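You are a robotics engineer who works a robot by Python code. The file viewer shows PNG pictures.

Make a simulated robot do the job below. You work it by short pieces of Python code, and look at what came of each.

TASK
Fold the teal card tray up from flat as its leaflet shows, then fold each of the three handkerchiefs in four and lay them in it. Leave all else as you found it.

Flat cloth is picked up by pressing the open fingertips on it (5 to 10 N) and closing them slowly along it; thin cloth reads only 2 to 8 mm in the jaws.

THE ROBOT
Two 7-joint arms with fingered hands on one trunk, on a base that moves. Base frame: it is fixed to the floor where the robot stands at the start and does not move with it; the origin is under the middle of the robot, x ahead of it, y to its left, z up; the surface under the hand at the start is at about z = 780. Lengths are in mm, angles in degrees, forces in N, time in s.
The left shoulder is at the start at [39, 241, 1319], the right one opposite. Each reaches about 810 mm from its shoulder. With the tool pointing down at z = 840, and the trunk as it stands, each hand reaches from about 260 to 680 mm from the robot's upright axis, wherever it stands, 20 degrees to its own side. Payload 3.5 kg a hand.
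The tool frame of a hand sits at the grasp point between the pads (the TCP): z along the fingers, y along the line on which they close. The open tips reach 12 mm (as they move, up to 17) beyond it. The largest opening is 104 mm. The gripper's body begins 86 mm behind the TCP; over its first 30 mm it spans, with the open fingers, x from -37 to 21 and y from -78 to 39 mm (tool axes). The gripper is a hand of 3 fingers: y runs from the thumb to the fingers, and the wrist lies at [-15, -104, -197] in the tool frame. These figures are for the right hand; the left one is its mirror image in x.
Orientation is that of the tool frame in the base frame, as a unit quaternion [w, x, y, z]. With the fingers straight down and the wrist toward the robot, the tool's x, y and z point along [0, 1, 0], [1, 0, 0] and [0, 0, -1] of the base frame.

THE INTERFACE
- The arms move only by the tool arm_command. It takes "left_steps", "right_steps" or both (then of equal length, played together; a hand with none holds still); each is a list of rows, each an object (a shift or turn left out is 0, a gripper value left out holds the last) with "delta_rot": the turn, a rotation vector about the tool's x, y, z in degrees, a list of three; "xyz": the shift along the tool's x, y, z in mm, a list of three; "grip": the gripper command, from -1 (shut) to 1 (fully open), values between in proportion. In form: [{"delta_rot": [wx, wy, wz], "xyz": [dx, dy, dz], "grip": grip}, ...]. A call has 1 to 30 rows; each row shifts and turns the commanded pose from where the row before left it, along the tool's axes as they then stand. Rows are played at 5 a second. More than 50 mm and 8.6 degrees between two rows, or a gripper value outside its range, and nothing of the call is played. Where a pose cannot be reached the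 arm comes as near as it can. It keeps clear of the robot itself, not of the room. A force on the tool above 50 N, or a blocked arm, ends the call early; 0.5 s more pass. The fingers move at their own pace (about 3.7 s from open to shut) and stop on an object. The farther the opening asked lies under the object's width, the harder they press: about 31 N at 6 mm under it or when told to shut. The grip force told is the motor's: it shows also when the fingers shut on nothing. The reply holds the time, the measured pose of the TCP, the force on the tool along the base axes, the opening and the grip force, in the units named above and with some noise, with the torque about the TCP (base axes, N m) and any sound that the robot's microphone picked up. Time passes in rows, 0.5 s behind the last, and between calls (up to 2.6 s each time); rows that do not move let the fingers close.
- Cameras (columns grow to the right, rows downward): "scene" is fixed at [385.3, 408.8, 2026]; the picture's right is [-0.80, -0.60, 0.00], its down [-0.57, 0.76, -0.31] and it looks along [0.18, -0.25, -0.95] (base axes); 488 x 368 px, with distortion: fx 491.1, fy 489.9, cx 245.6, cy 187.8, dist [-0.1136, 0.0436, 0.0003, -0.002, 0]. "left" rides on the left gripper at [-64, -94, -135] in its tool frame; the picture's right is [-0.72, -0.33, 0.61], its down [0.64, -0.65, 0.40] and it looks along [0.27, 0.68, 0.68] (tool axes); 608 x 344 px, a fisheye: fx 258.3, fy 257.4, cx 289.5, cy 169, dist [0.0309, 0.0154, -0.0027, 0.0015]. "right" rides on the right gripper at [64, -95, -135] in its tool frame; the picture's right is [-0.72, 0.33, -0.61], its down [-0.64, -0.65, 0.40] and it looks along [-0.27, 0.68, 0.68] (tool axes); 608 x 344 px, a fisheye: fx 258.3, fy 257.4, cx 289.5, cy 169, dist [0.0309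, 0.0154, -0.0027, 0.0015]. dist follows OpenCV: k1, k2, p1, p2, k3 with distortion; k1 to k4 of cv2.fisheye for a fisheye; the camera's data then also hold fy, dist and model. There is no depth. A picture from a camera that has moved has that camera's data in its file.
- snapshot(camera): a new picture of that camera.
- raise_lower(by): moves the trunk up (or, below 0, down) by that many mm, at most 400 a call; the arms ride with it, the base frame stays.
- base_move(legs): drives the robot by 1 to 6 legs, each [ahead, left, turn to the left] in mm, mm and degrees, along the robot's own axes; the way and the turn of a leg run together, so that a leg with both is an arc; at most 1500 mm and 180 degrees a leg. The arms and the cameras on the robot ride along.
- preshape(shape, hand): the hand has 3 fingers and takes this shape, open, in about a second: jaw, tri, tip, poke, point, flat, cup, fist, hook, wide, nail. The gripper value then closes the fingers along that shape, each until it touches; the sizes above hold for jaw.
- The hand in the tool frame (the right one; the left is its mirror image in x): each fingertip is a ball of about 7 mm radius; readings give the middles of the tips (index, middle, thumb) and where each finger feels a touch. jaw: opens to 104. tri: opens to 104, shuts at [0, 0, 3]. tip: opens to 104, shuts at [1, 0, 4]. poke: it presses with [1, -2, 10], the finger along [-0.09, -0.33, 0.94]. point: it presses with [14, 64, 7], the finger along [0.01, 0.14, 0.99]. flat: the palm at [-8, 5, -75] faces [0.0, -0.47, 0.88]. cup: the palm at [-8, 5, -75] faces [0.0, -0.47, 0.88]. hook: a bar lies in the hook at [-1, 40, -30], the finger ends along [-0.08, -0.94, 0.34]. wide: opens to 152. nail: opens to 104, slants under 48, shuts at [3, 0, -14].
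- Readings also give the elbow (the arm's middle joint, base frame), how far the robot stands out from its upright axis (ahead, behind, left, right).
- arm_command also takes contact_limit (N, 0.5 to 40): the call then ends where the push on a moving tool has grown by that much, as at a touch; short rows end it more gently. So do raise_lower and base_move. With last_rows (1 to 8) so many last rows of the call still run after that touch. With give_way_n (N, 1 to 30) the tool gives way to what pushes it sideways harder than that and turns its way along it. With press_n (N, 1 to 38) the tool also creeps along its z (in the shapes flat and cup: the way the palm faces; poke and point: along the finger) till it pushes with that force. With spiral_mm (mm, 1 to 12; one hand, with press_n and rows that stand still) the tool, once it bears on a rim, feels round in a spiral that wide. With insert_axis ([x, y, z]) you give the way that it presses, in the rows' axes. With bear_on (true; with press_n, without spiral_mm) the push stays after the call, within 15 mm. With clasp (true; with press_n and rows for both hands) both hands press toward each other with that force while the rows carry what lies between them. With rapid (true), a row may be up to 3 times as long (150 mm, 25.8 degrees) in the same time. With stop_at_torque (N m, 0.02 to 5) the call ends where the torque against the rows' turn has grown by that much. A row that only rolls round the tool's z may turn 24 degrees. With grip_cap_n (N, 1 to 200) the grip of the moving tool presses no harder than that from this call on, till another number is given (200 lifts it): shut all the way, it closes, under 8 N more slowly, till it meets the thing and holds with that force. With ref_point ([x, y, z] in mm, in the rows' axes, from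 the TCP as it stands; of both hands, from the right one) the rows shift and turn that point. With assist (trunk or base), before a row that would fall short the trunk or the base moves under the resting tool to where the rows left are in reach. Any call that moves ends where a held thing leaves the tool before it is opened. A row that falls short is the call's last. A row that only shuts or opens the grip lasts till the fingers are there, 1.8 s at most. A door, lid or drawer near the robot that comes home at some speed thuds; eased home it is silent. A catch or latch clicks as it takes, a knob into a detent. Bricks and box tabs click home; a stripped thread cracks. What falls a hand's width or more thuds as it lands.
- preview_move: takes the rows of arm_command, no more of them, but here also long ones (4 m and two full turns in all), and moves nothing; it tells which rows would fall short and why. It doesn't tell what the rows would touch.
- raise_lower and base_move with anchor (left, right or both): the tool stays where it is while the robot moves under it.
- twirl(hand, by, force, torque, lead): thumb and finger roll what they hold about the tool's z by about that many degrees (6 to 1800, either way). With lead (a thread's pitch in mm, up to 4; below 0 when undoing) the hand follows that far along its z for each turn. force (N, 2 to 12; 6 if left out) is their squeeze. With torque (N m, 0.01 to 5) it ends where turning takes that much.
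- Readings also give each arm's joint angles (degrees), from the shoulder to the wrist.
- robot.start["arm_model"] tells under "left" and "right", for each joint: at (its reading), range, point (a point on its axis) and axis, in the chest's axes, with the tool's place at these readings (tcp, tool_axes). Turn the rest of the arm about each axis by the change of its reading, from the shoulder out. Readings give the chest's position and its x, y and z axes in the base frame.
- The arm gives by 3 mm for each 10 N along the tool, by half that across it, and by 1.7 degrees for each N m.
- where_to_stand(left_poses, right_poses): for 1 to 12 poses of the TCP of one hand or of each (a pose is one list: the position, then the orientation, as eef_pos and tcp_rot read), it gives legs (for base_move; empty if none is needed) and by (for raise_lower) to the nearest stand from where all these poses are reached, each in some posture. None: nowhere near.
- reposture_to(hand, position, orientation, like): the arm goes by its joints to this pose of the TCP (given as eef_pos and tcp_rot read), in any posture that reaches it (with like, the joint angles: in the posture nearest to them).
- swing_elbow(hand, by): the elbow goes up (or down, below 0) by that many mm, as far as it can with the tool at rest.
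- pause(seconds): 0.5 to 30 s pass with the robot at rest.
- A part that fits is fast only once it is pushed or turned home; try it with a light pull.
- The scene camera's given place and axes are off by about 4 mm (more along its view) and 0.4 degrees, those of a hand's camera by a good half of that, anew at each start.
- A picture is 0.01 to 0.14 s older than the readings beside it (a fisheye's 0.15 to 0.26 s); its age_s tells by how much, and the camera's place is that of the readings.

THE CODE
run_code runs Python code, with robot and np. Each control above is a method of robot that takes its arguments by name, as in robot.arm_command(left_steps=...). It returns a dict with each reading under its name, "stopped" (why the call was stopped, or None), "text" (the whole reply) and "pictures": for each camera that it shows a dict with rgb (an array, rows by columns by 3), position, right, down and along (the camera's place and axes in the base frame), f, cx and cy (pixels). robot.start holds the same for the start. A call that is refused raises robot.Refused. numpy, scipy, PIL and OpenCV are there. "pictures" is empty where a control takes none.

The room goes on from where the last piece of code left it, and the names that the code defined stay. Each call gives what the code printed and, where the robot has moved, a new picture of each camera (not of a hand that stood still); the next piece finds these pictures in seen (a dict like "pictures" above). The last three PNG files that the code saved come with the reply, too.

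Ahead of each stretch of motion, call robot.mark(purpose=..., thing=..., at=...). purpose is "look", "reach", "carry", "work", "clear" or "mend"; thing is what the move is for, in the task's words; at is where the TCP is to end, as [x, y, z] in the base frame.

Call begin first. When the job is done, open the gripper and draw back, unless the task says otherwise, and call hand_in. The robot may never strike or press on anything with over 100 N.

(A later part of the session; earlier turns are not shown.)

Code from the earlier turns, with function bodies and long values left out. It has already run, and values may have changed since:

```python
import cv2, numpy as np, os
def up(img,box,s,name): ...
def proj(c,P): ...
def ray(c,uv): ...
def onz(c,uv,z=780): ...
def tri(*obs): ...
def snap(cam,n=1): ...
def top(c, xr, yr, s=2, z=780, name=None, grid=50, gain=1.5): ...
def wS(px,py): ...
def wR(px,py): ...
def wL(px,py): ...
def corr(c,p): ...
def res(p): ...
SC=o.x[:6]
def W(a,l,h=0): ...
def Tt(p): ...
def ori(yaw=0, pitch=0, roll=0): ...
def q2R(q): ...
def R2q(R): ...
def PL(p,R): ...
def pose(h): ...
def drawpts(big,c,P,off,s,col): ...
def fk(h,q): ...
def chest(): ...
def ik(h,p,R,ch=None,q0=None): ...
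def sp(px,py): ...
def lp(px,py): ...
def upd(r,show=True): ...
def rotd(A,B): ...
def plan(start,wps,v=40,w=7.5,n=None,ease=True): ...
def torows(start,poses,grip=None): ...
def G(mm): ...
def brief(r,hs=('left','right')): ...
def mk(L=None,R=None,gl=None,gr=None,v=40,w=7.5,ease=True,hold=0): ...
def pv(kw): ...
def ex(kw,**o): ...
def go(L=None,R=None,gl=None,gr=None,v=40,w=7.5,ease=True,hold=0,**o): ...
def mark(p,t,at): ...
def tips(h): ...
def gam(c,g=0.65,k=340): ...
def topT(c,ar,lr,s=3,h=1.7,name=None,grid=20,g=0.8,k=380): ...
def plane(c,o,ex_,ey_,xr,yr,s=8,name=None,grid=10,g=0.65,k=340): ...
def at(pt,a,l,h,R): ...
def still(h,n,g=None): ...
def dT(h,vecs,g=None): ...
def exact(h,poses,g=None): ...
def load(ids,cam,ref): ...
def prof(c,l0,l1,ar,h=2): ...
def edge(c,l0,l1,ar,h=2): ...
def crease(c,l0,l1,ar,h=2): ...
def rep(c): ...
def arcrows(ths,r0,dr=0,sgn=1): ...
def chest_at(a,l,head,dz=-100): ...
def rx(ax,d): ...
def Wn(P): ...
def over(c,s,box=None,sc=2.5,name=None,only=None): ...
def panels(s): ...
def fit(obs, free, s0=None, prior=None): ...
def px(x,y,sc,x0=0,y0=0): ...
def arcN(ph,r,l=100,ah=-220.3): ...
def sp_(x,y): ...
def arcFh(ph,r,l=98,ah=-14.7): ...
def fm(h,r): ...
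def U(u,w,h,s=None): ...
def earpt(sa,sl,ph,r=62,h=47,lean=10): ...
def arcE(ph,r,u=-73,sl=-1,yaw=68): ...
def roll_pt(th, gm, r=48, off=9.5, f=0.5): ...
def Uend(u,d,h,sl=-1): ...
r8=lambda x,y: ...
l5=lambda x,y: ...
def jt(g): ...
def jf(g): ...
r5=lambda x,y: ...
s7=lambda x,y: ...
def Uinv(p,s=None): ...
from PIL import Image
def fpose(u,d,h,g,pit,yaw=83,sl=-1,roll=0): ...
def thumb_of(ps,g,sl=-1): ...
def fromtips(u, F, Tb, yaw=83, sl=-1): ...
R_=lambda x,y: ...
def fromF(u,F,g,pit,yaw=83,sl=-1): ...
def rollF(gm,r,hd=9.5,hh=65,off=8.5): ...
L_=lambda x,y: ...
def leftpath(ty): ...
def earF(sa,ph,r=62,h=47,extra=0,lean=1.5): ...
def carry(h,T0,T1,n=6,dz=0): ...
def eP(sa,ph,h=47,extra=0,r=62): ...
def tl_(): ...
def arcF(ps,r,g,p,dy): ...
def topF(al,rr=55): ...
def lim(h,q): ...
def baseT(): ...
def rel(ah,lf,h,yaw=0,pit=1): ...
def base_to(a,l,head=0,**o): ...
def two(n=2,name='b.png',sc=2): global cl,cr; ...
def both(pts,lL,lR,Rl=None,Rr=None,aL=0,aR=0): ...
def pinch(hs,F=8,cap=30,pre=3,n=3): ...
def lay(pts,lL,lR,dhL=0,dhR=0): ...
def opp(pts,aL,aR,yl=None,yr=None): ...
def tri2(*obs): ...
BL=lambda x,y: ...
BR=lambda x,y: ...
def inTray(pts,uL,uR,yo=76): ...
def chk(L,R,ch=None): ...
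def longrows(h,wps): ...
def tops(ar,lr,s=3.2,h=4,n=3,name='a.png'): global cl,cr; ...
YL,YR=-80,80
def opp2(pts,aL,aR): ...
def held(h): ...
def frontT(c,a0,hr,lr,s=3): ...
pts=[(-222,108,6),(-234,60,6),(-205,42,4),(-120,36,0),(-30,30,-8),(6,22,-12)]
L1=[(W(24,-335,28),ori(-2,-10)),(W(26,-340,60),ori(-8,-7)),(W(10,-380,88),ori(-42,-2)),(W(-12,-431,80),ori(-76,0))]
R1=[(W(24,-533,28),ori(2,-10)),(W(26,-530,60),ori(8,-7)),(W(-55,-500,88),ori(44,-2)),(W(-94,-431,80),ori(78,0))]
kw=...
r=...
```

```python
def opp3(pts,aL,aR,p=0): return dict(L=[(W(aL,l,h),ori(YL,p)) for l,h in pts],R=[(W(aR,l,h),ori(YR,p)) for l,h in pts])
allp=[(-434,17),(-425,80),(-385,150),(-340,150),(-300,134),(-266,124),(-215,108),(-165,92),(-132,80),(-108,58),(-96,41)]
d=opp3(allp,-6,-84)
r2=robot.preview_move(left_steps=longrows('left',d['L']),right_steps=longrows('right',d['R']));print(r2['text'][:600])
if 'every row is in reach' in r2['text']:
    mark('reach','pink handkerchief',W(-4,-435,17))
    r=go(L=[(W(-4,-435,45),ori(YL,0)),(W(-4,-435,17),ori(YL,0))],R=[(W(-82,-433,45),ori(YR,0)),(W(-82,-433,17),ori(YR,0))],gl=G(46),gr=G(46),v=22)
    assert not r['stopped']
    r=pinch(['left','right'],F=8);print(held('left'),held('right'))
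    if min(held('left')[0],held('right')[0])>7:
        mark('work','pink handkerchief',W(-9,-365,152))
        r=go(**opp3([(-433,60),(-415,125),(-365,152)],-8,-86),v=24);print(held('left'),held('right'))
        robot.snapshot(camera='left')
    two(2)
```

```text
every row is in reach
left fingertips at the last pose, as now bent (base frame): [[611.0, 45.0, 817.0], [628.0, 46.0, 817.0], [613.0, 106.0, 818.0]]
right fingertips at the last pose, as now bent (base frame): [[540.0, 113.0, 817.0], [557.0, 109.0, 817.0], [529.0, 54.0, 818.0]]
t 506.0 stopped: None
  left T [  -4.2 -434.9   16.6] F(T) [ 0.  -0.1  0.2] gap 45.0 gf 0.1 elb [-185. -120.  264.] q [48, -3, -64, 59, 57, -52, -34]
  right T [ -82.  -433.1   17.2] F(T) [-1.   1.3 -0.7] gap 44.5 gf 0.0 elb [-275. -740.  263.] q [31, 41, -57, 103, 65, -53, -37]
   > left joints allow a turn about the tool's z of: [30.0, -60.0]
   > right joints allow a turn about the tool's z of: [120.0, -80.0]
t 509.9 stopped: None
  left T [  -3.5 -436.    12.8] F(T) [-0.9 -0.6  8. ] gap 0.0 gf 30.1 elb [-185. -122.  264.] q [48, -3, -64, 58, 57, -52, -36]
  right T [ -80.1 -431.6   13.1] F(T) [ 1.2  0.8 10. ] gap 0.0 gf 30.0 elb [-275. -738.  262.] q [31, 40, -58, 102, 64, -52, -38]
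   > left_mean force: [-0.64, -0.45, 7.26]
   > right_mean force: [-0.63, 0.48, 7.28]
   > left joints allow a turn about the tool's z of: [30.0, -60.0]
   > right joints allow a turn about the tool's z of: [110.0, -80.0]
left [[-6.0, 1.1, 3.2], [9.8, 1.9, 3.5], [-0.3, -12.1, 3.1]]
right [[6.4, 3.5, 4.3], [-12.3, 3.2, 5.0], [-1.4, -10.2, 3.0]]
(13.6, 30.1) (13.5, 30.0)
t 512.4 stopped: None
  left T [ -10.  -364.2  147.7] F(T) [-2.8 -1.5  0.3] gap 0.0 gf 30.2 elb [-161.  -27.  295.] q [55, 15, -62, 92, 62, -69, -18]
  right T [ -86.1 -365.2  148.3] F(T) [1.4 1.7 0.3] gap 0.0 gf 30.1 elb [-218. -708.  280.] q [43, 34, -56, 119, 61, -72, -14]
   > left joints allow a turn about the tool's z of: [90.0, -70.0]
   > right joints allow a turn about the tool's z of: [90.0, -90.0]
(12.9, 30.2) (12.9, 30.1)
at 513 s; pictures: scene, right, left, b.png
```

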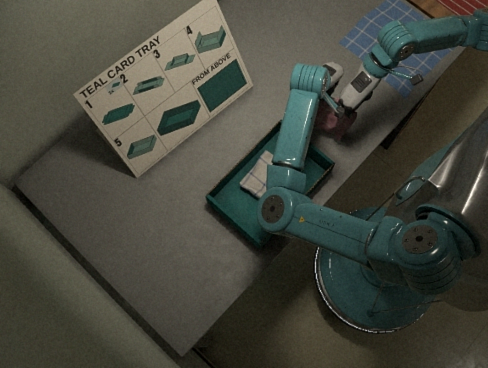

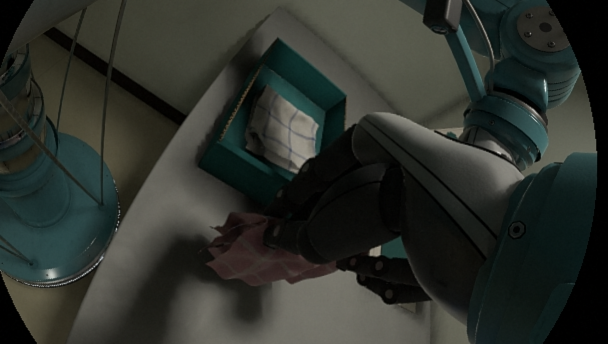

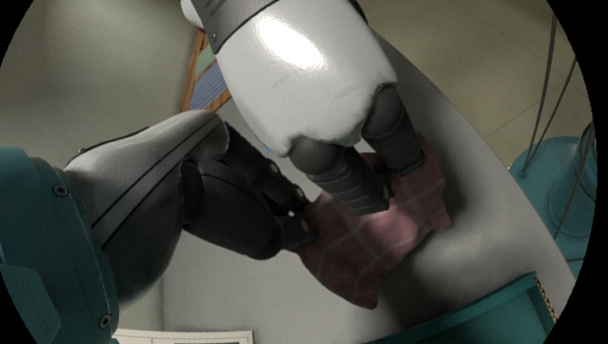

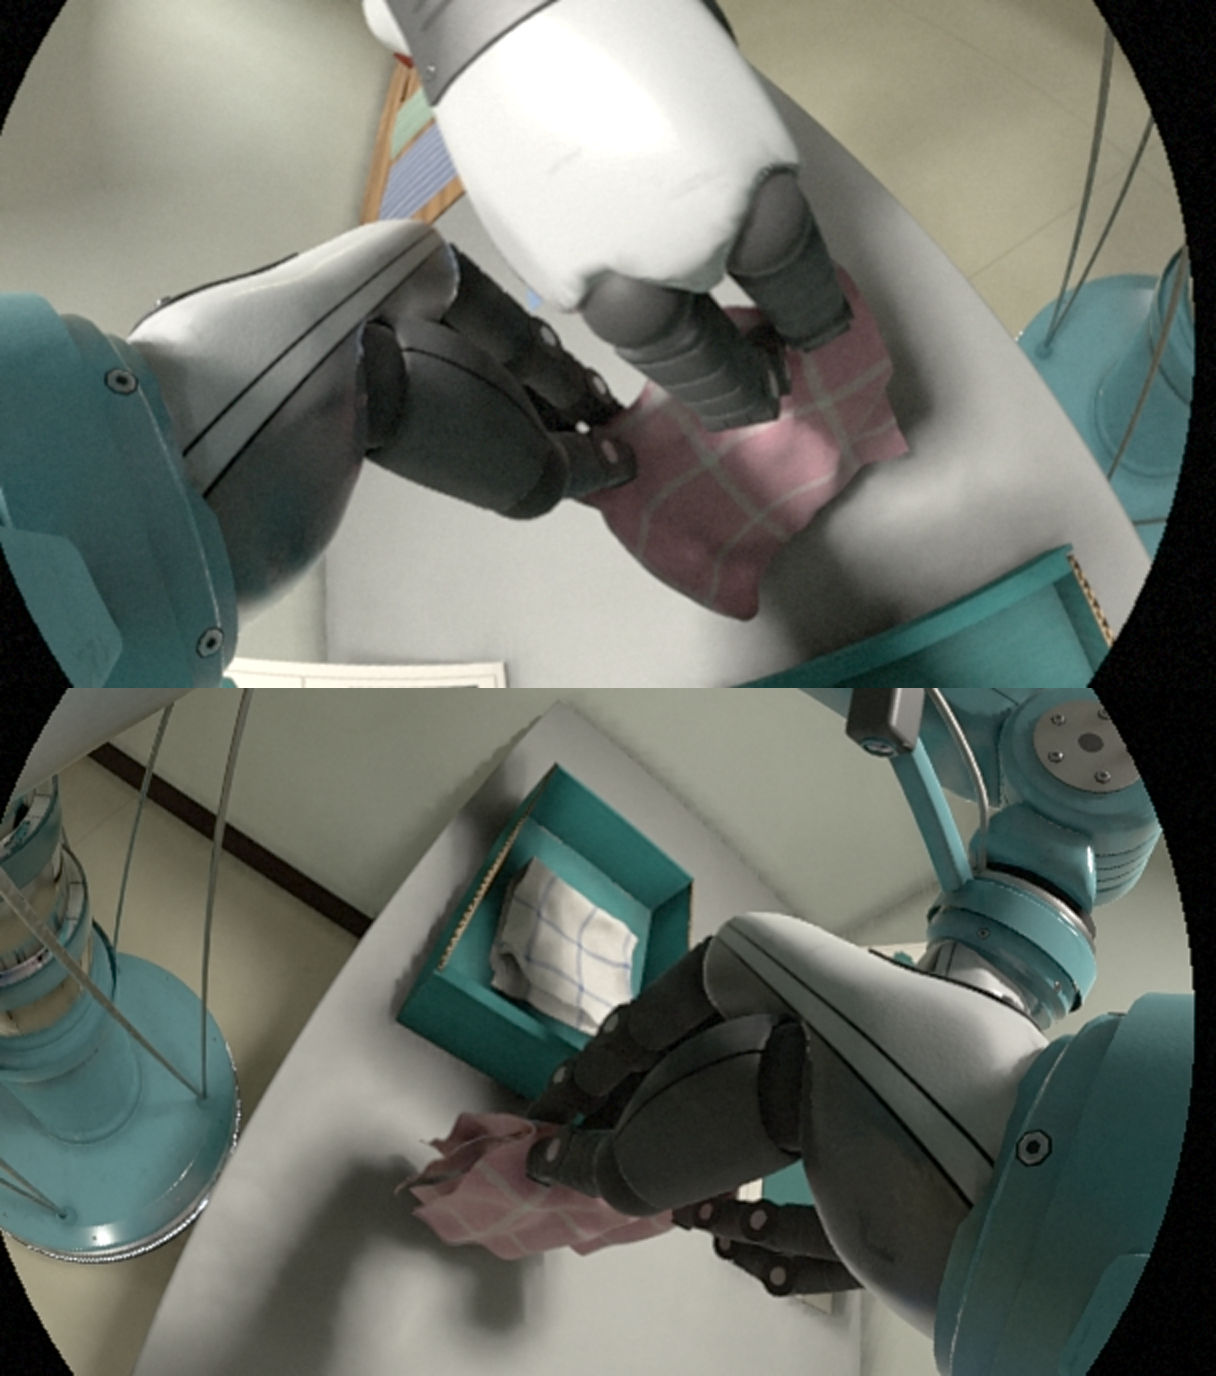

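```python
kw=mk(**opp3([(-310,138),(-266,124),(-215,108),(-165,92),(-132,80),(-108,60),(-96,42)],-12,-88),v=18)
r=pv(kw)
if 'every row is in reach' in r['text']:
    mark('carry','pink handkerchief',W(-12,-96,42))
    r=ex(kw)
    two(2)
    sc=corr(snap('scene',8),SC)
    topT(sc,(-180,100),(-330,60),s=3,h=15,name='a.png',grid=20,g=0.8,k=400)
```

```text
preview 18 rows: every row is in reach
left fingertips at the last pose, as now bent (base frame): [[605.0, 72.0, 819.0], [622.0, 76.0, 820.0], [609.0, 87.0, 820.0]]
right fingertips at the last pose, as now bent (base frame): [[527.0, 88.0, 818.0], [544.0, 84.0, 815.0], [530.0, 74.0, 818.0]]
t 517.3 stopped: None
  left T [-11.4 -96.3  42.1] F(T) [-4.5 -1.6  0.3] gap 0.0 gf 29.9 elb [-261.  126.  301.] q [38, 47, -51, 88, 88, -59, -62]
  right T [-88.9 -96.8  41.7] F(T) [3.8 2.1 1.1] gap 0.0 gf 29.8 elb [-172. -463.  297.] q [56, -13, -88, 62, 54, -45, -4]
   > left joints allow a turn about the tool's z of: [140.0, -70.0]
   > right joints allow a turn about the tool's z of: [40.0, -30.0]
at 517 s; pictures: scene, right, left, b.png, a.png
```

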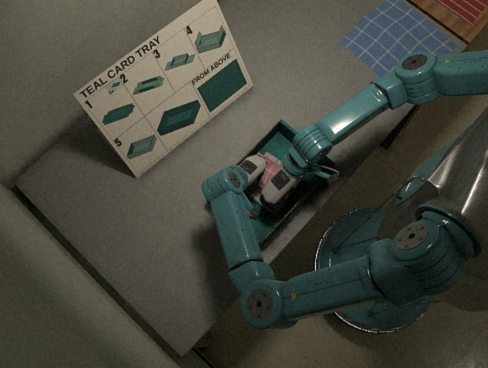

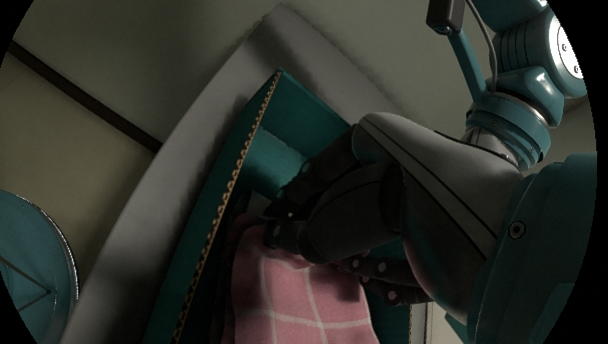

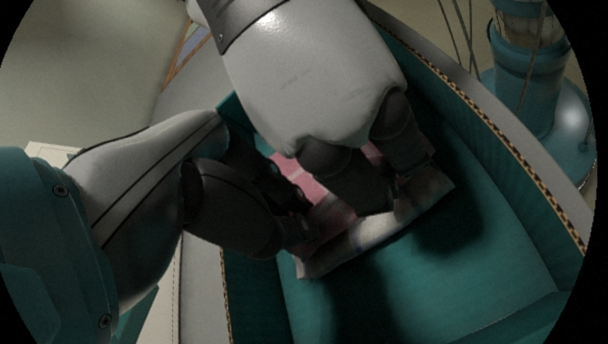

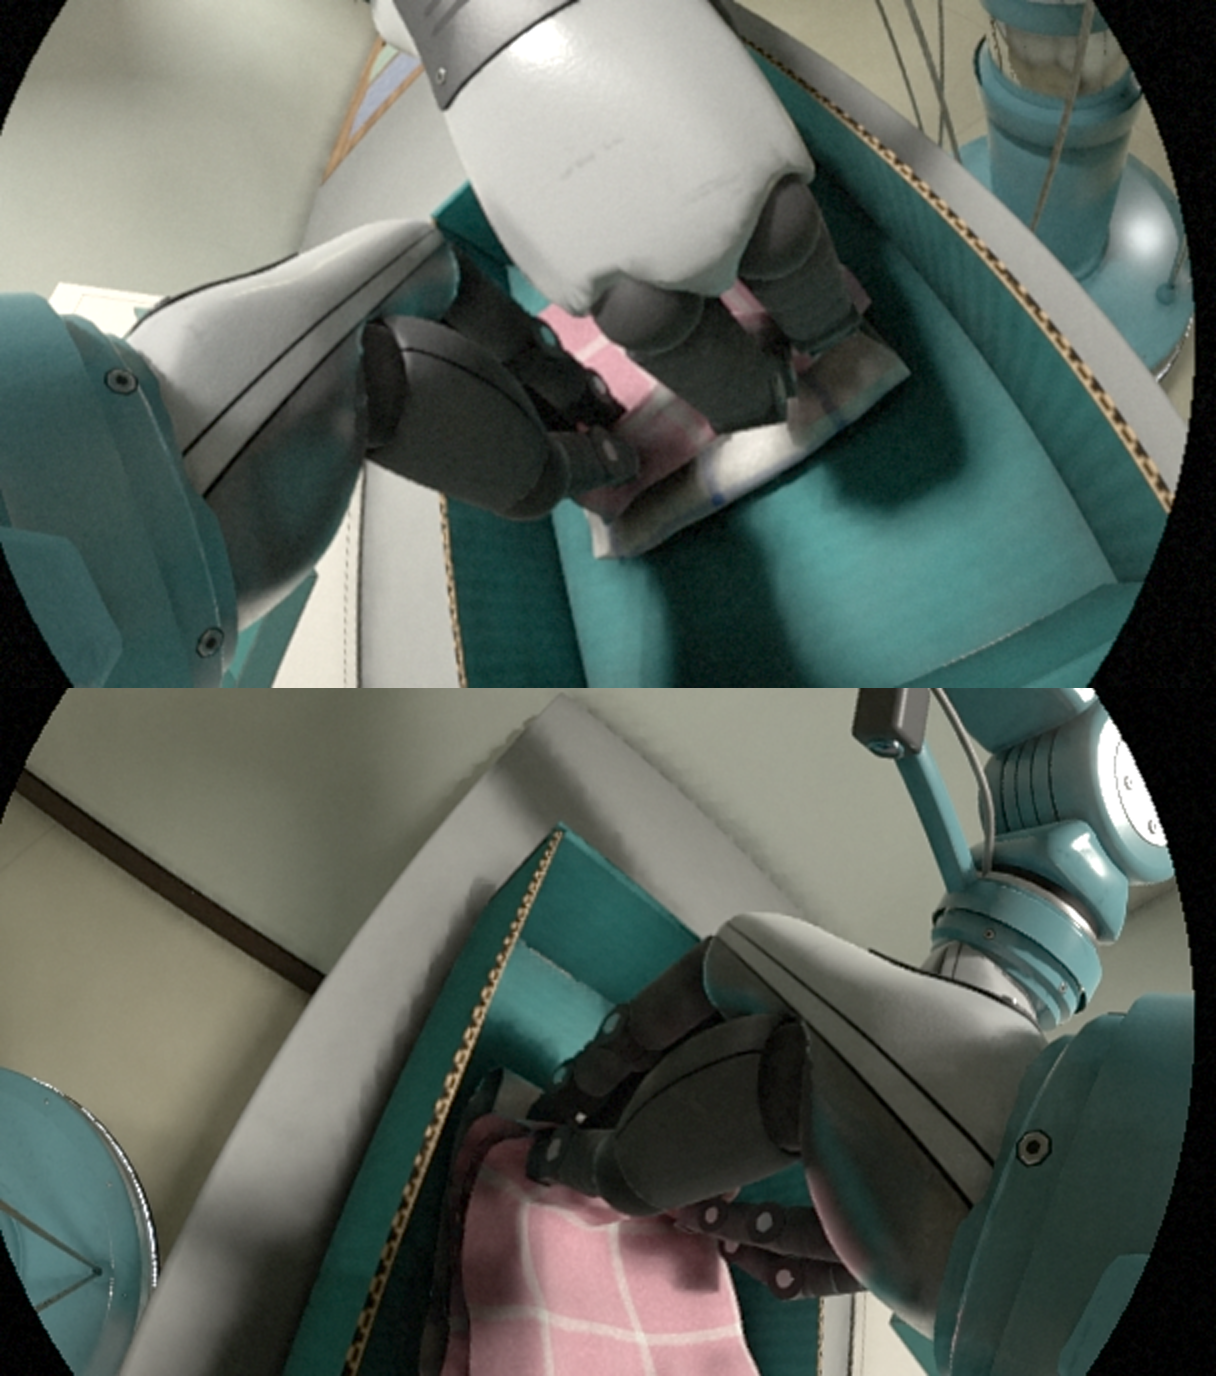

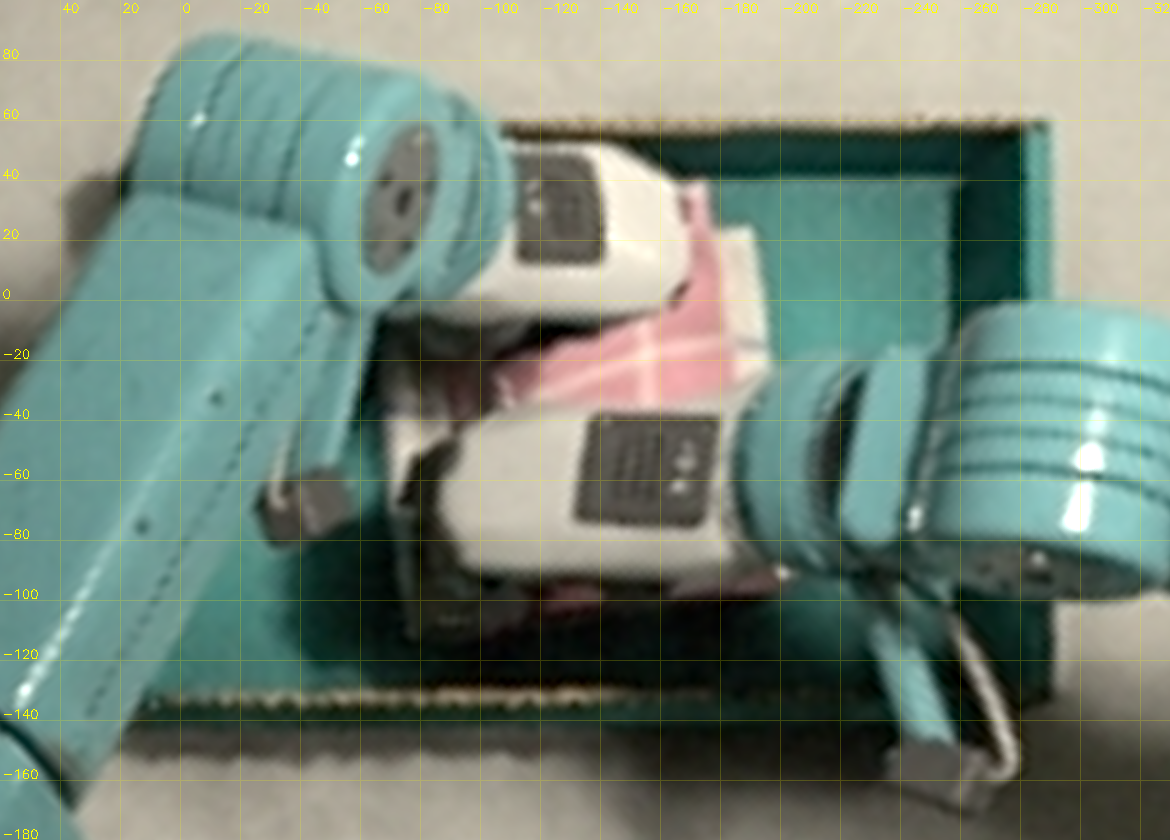

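```python
mark('carry','pink handkerchief',W(-13,-78,38))
r=go(**opp3([(-78,38)],-13,-88),v=10)
mark('clear','pink handkerchief',W(-13,-72,115))
r=ex({h+'_steps':[dict(xyz=[0,0,0],grip=G(26))] for h in('left','right')})
L1=[(W(-13,-70,62),ori(YL,0)),(W(-13,-78,118),ori(-72,1)),(W(-20,-220,130),ori(-40,1)),(W(-35,-330,125),ori(-6,1))]
R1=[(W(-88,-70,62),ori(YR,0)),(W(-88,-95,118),ori(74,1)),(W(-70,-320,130),ori(42,1)),(W(-35,-530,125),ori(6,1))]
kw=mk(L=L1,R=R1,gl=lambda t:G(26 if t<.2 else 52),gr=lambda t:G(26 if t<.2 else 52),v=34)
r=pv(kw)
if 'every row is in reach' in r['text']:
    r=ex(kw)
    two(2)
    sc=corr(snap('scene',8),SC)
    topT(sc,(-180,100),(-330,60),s=3,h=20,name='a.png',grid=20,g=0.8,k=400)
```

```text
t 518.4 stopped: None
  left T [-12.6 -77.2  38.3] F(T) [-2.1 -1.6  0.1] gap 0.0 gf 30.3 elb [-268.  131.  304.] q [37, 49, -50, 86, 90, -59, -65]
  right T [-88.7 -77.8  37.4] F(T) [1.3 1.7 0.3] gap 0.0 gf 30.1 elb [-181. -441.  300.] q [55, -18, -88, 55, 55, -43, -7]
   > left joints allow a turn about the tool's z of: [130.0, -70.0]
   > right joints allow a turn about the tool's z of: [30.0, -20.0]
t 519.7 stopped: None
  left T [-11.5 -77.7  38.4] F(T) [-0.3 -0.1  0.4] gap 27.9 gf 12.4 elb [-267.  132.  303.] q [37, 48, -50, 86, 90, -59, -65]
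  right T [-88.9 -77.8  37.2] F(T) [-0.8  1.2  0.8] gap 26.9 gf 0.0 elb [-181. -441.  299.] q [55, -18, -88, 55, 55, -43, -7]
   > left_mean force: [-1.11, -0.63, 0.26]
   > right_mean force: [0.14, 1.43, 0.63]
   > left joints allow a turn about the tool's z of: [130.0, -70.0]
   > right joints allow a turn about the tool's z of: [30.0, -20.0]
preview 17 rows: every row is in reach
left fingertips at the last pose, as now bent (base frame): [[578.0, -164.0, 901.0], [582.0, -148.0, 901.0], [548.0, -153.0, 903.0]]
right fingertips at the last pose, as now bent (base frame): [[560.0, -347.0, 902.0], [559.0, -364.0, 902.0], [518.0, -353.0, 902.0]]
t 523.7 stopped: None
  left T [ -34.4 -330.1  123.9] F(T) [-0.1 -0.1  0.3] gap 51.0 gf 0.1 elb [-234.  -61.  223.] q [35, 8, -61, 111, -1, -97, 57]
  right T [ -34.  -529.7  125.2] F(T) [-0.7  1.2  0.6] gap 50.7 gf 0.2 elb [-268. -804.  347.] q [46, 58, -70, 130, 22, -71, 68]
   > left joints allow a turn about the tool's z of: [230.0, -30.0]
   > right joints allow a turn about the tool's z of: [50.0, -230.0]
at 524 s; pictures: scene, right, left, b.png, a.png
```

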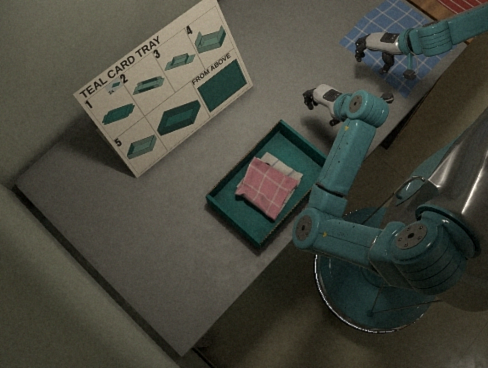

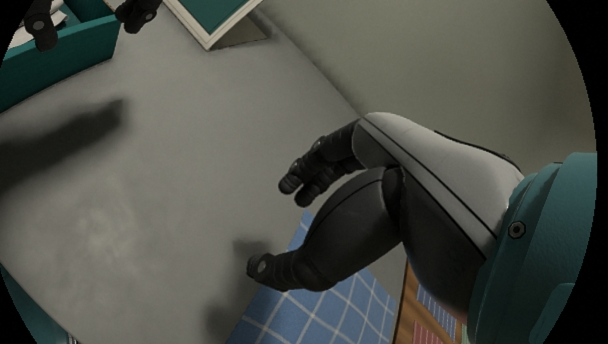

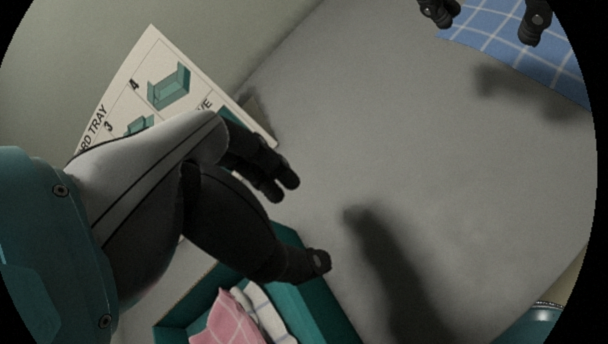

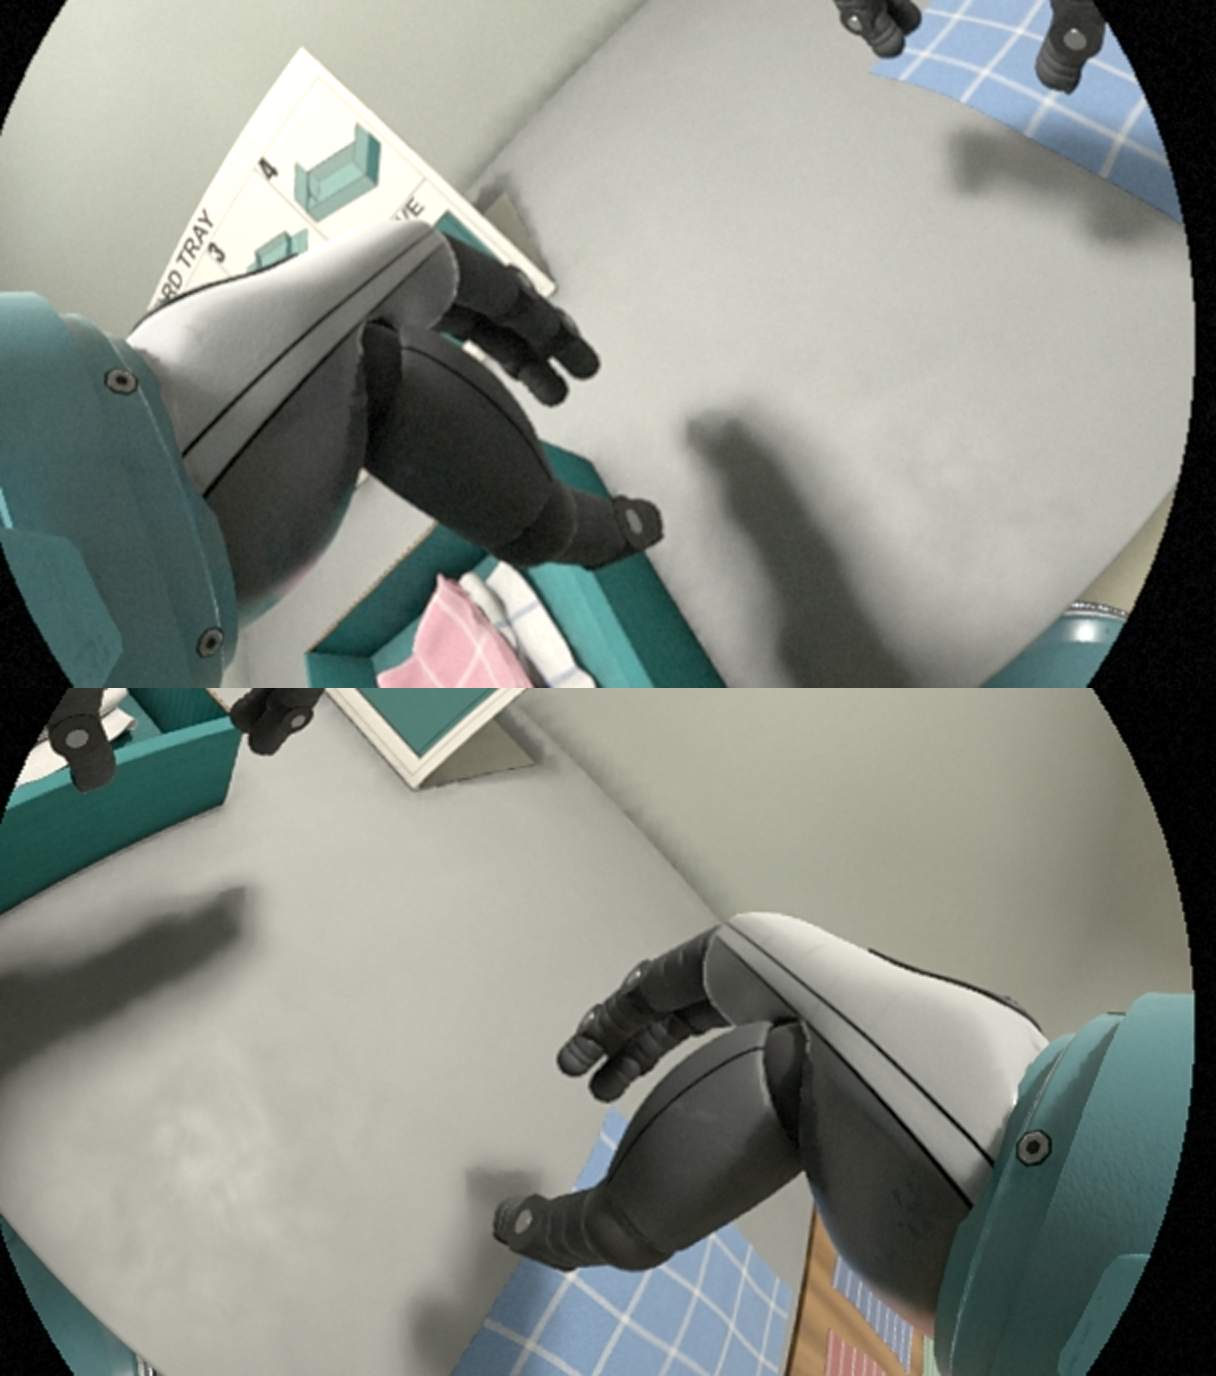

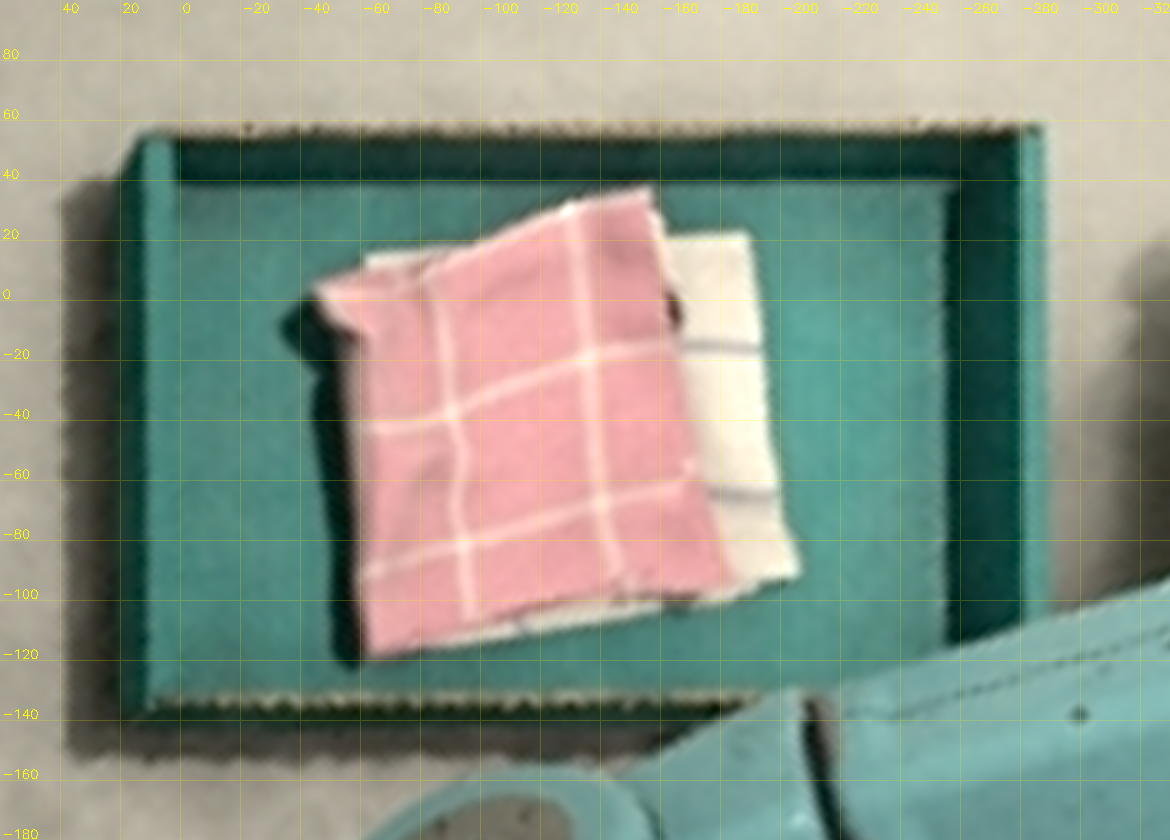

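```python
cl=snap('left',8);cr=snap('right',8)
A=cv2.resize(gam(cl,0.8,380)[254:344,170:320],None,fx=8,fy=8,interpolation=cv2.INTER_CUBIC)
B=cv2.resize(gam(cr,0.8,380)[0:70,0:150],None,fx=8,fy=8,interpolation=cv2.INTER_CUBIC)
Image.fromarray(np.vstack([A,B])).save('b.png')
sc=corr(snap('scene',16),SC)
topT(sc,(-140,60),(-240,-20),s=5,h=15,name='a.png',grid=20,g=1.1,k=520)
```

```text
at 524 s; pictures: b.png, a.png
```

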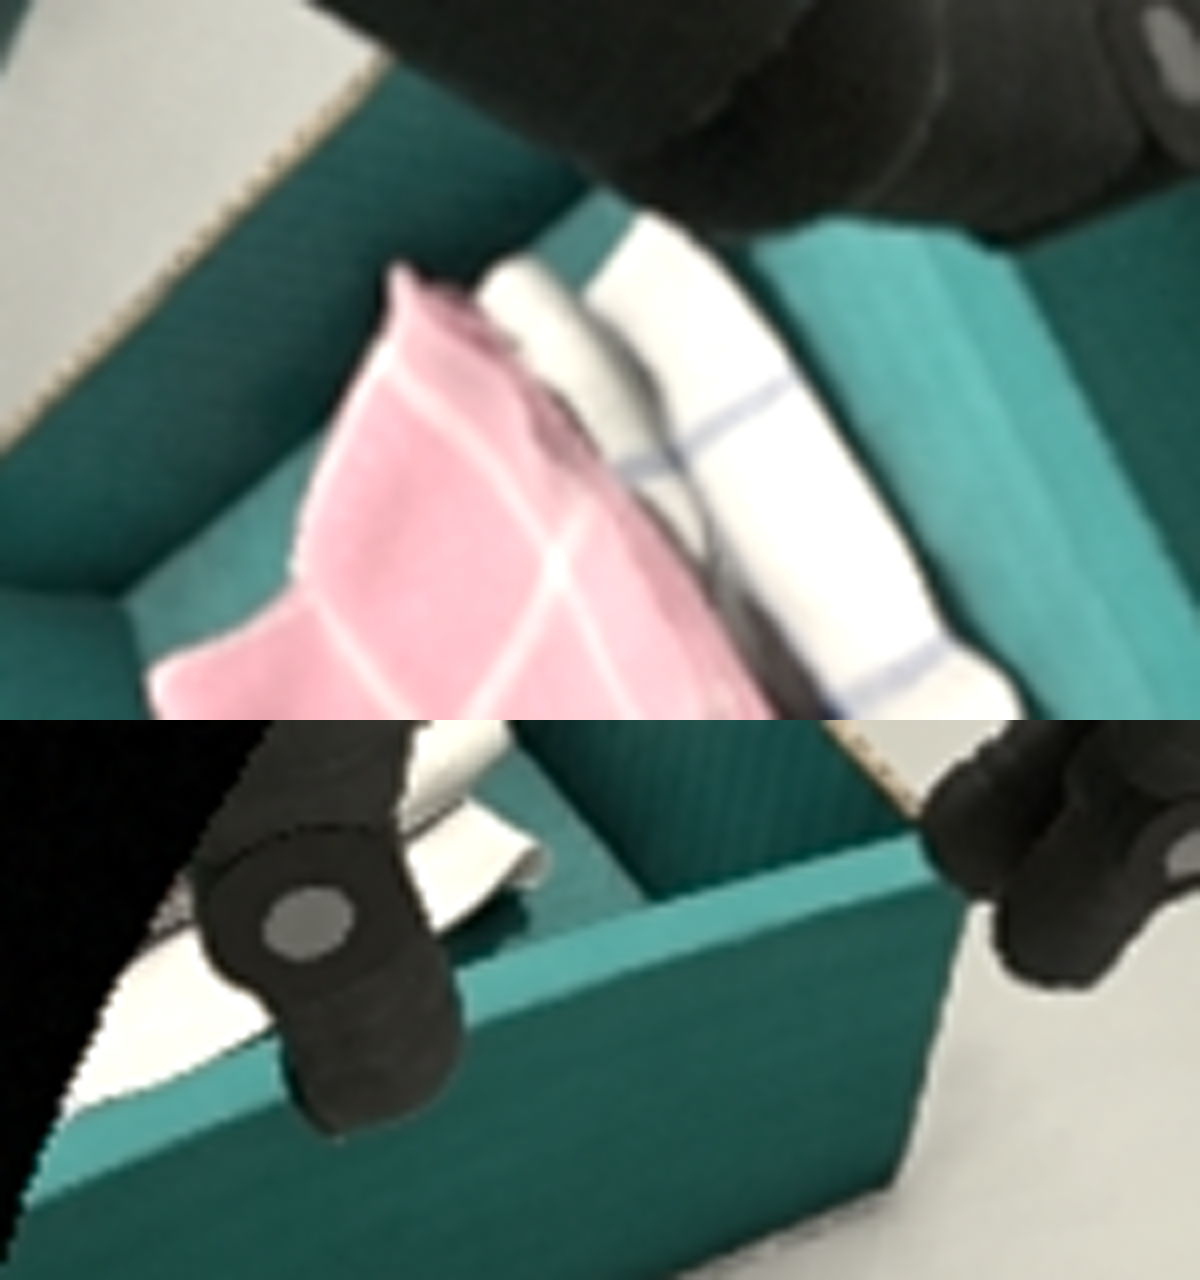

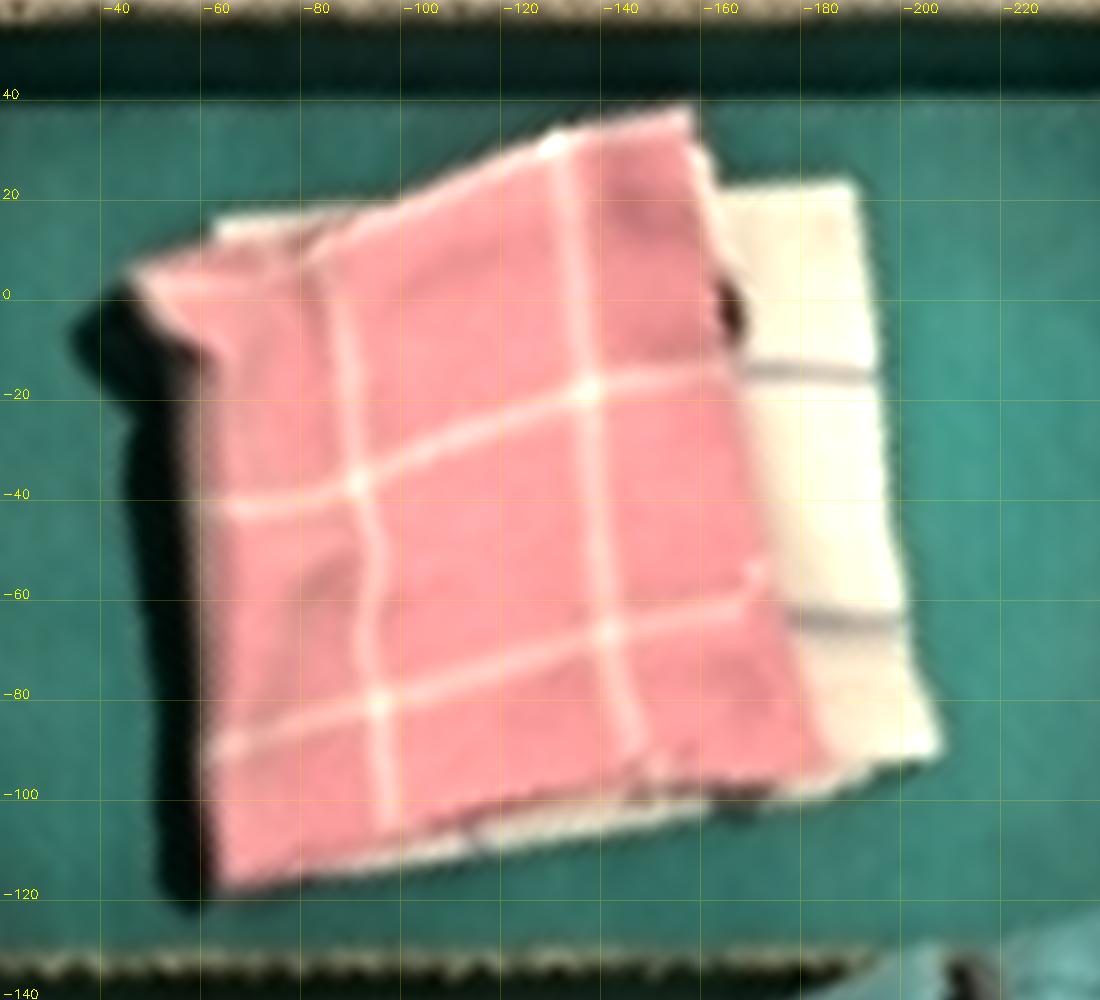

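```python
kw=mk(L=[(W(-125,-300,100),ori(-6,1))],v=28)
r=pv(kw)
if 'every row is in reach' in r['text']:
    mark('look','white handkerchief',W(-125,-300,100))
    r=ex(kw)
    cl=snap('left',8)
    uv=proj(cl,np.array([W(-45,-160,15)]))[0];print(uv)
    x0=int(uv[0])-75;y0=min(int(uv[1])-60,344-130)
    up(gam(cl,0.8,380),(x0,y0,x0+160,y0+130),8,'b.png')
    topT(cl,(-140,60),(-240,-20),s=5,h=15,name='a.png',grid=20,g=0.9,k=400)
```

```text
preview 5 rows: every row is in reach
left fingertips at the last pose, as now bent (base frame): [[505.0, -127.0, 877.0], [509.0, -111.0, 877.0], [441.0, -107.0, 877.0]]
t 525.1 stopped: None
  left T [-125.5 -300.   100.1] F(T) [-0.2 -0.4  0.5] gap 51.0 gf 0.0 elb [-290.  -17.  201.] q [24, 17, -69, 127, -10, -100, 62]
   > left joints allow a turn about the tool's z of: [270.0, 0.0]
[236.52012371 262.51140531]
at 525 s; pictures: scene, left, b.png, a.png
```

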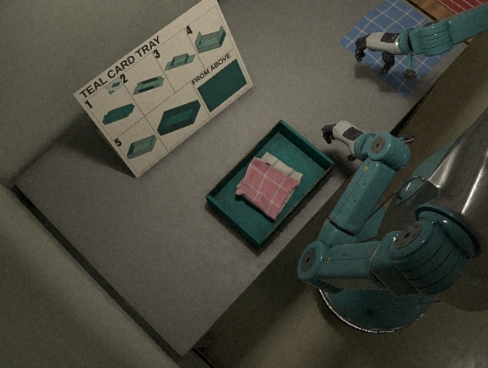

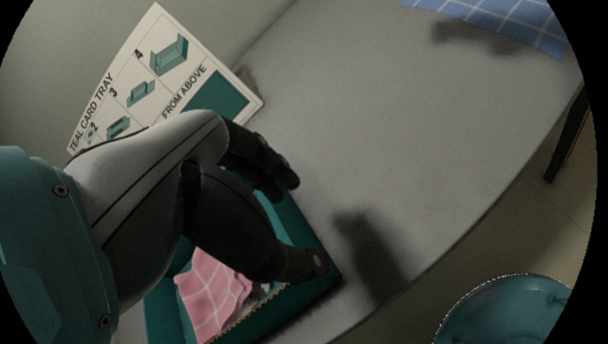

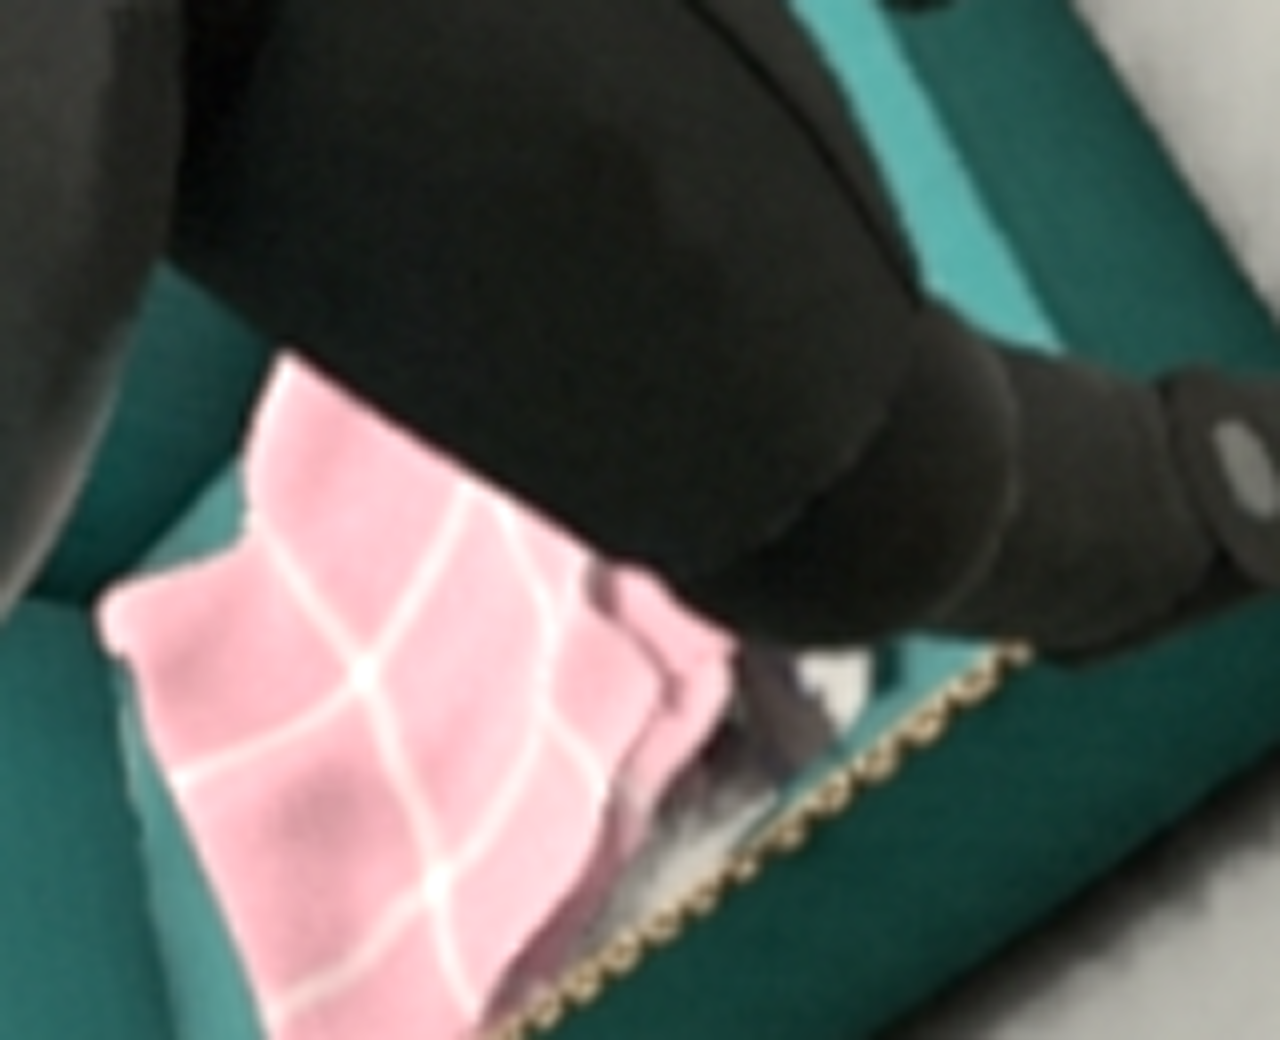

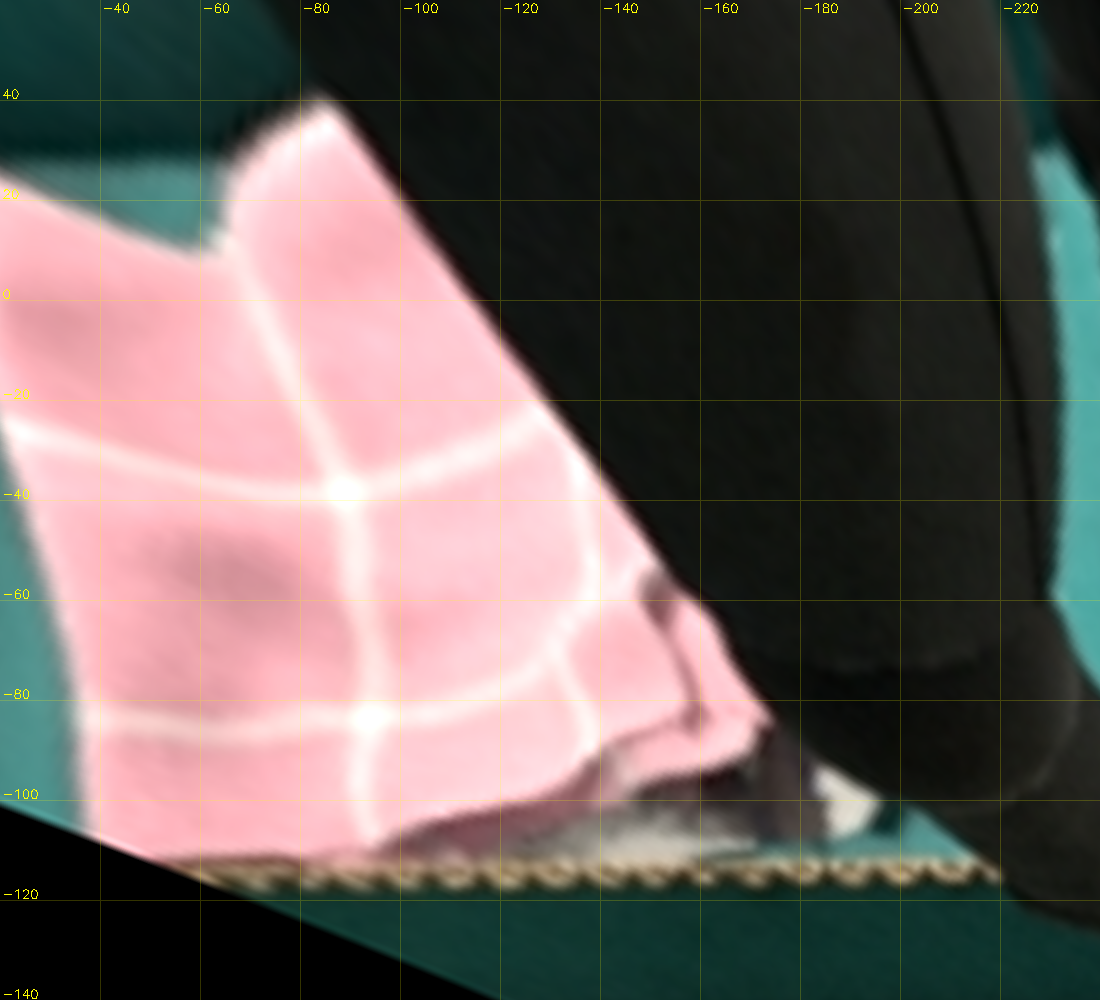

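```python
mark('mend','white and pink handkerchiefs',W(-13,-76,105))
r=base_to(-448,-256,0)
def opp4(pts,aL,aR): return dict(L=[(W(aL,l,h),ori(YL,p)) for l,h,p in pts],R=[(W(aR,l,h),ori(YR,-p)) for l,h,p in pts])
L1=[(W(-60,-160,120),ori(-42,2)),(W(-14,-78,112),ori(YL,4))]
R1=[(W(-80,-300,130),ori(44,0)),(W(-90,-78,112),ori(YR,-4))]
kw=mk(L=L1,R=R1,gl=G(56),gr=G(56),v=32)
r=pv(kw)
d=opp4([(-78,112,4),(-76,20,4),(-100,120,2),(-170,188,0),(-325,188,0),(-335,145,0),(-266,122,0),(-165,85,0),(-120,55,0),(-42,40,0)],-14,-90)
r2=robot.preview_move(left_steps=longrows('left',d['L']),right_steps=longrows('right',d['R']));print(r2['text'][:700])
if 'every row is in reach' in r['text'] and 'every row is in reach' in r2['text']:
    r=ex(kw)
    two(3)
```

```text
t 526.4 stopped: None
  left T [-124.4 -236.3  100.3] F(T) [ 0.  -0.4  0.4] gap 51.0 gf 0.0 elb [-287.   48.  201.] q [24, 17, -69, 127, -10, -100, 62]
  right T [ -35.4 -466.4  125.3] F(T) [-0.8  0.6  0.3] gap 50.7 gf 0.1 elb [-271. -739.  347.] q [46, 58, -70, 130, 22, -71, 68]
base [-445.6 -253.    -0.5] [480.0, 240.0, 370.0, 550.0]
preview 14 rows: every row is in reach
left fingertips at the last pose, as now bent (base frame): [[605.0, 60.0, 891.0], [622.0, 61.0, 891.0], [606.0, 127.0, 887.0]]
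right fingertips at the last pose, as now bent (base frame): [[537.0, 134.0, 886.0], [554.0, 130.0, 886.0], [525.0, 69.0, 892.0]]
every row is in reach
left fingertips at the last pose, as now bent (base frame): [[609.0, 96.0, 817.0], [626.0, 97.0, 817.0], [610.0, 163.0, 818.0]]
right fingertips at the last pose, as now bent (base frame): [[542.0, 170.0, 817.0], [558.0, 166.0, 817.0], [529.0, 105.0, 818.0]]
t 529.8 stopped: None
  left T [-14.4 -77.6 112.4] F(T) [-0.3 -0.3  0.1] gap 54.9 gf 0.1 elb [-241.  208.  340.] q [50, 52, -62, 100, 92, -54, -48]
  right T [-89.6 -78.1 112.7] F(T) [-0.5  0.6  0.4] gap 55.1 gf 0.1 elb [-139. -446.  325.] q [64, -4, -86, 82, 55, -58, 6]
   > left joints allow a turn about the tool's z of: [150.0, -70.0]
   > right joints allow a turn about the tool's z of: [70.0, -50.0]
at 530 s; pictures: scene, right, left, b.png
```

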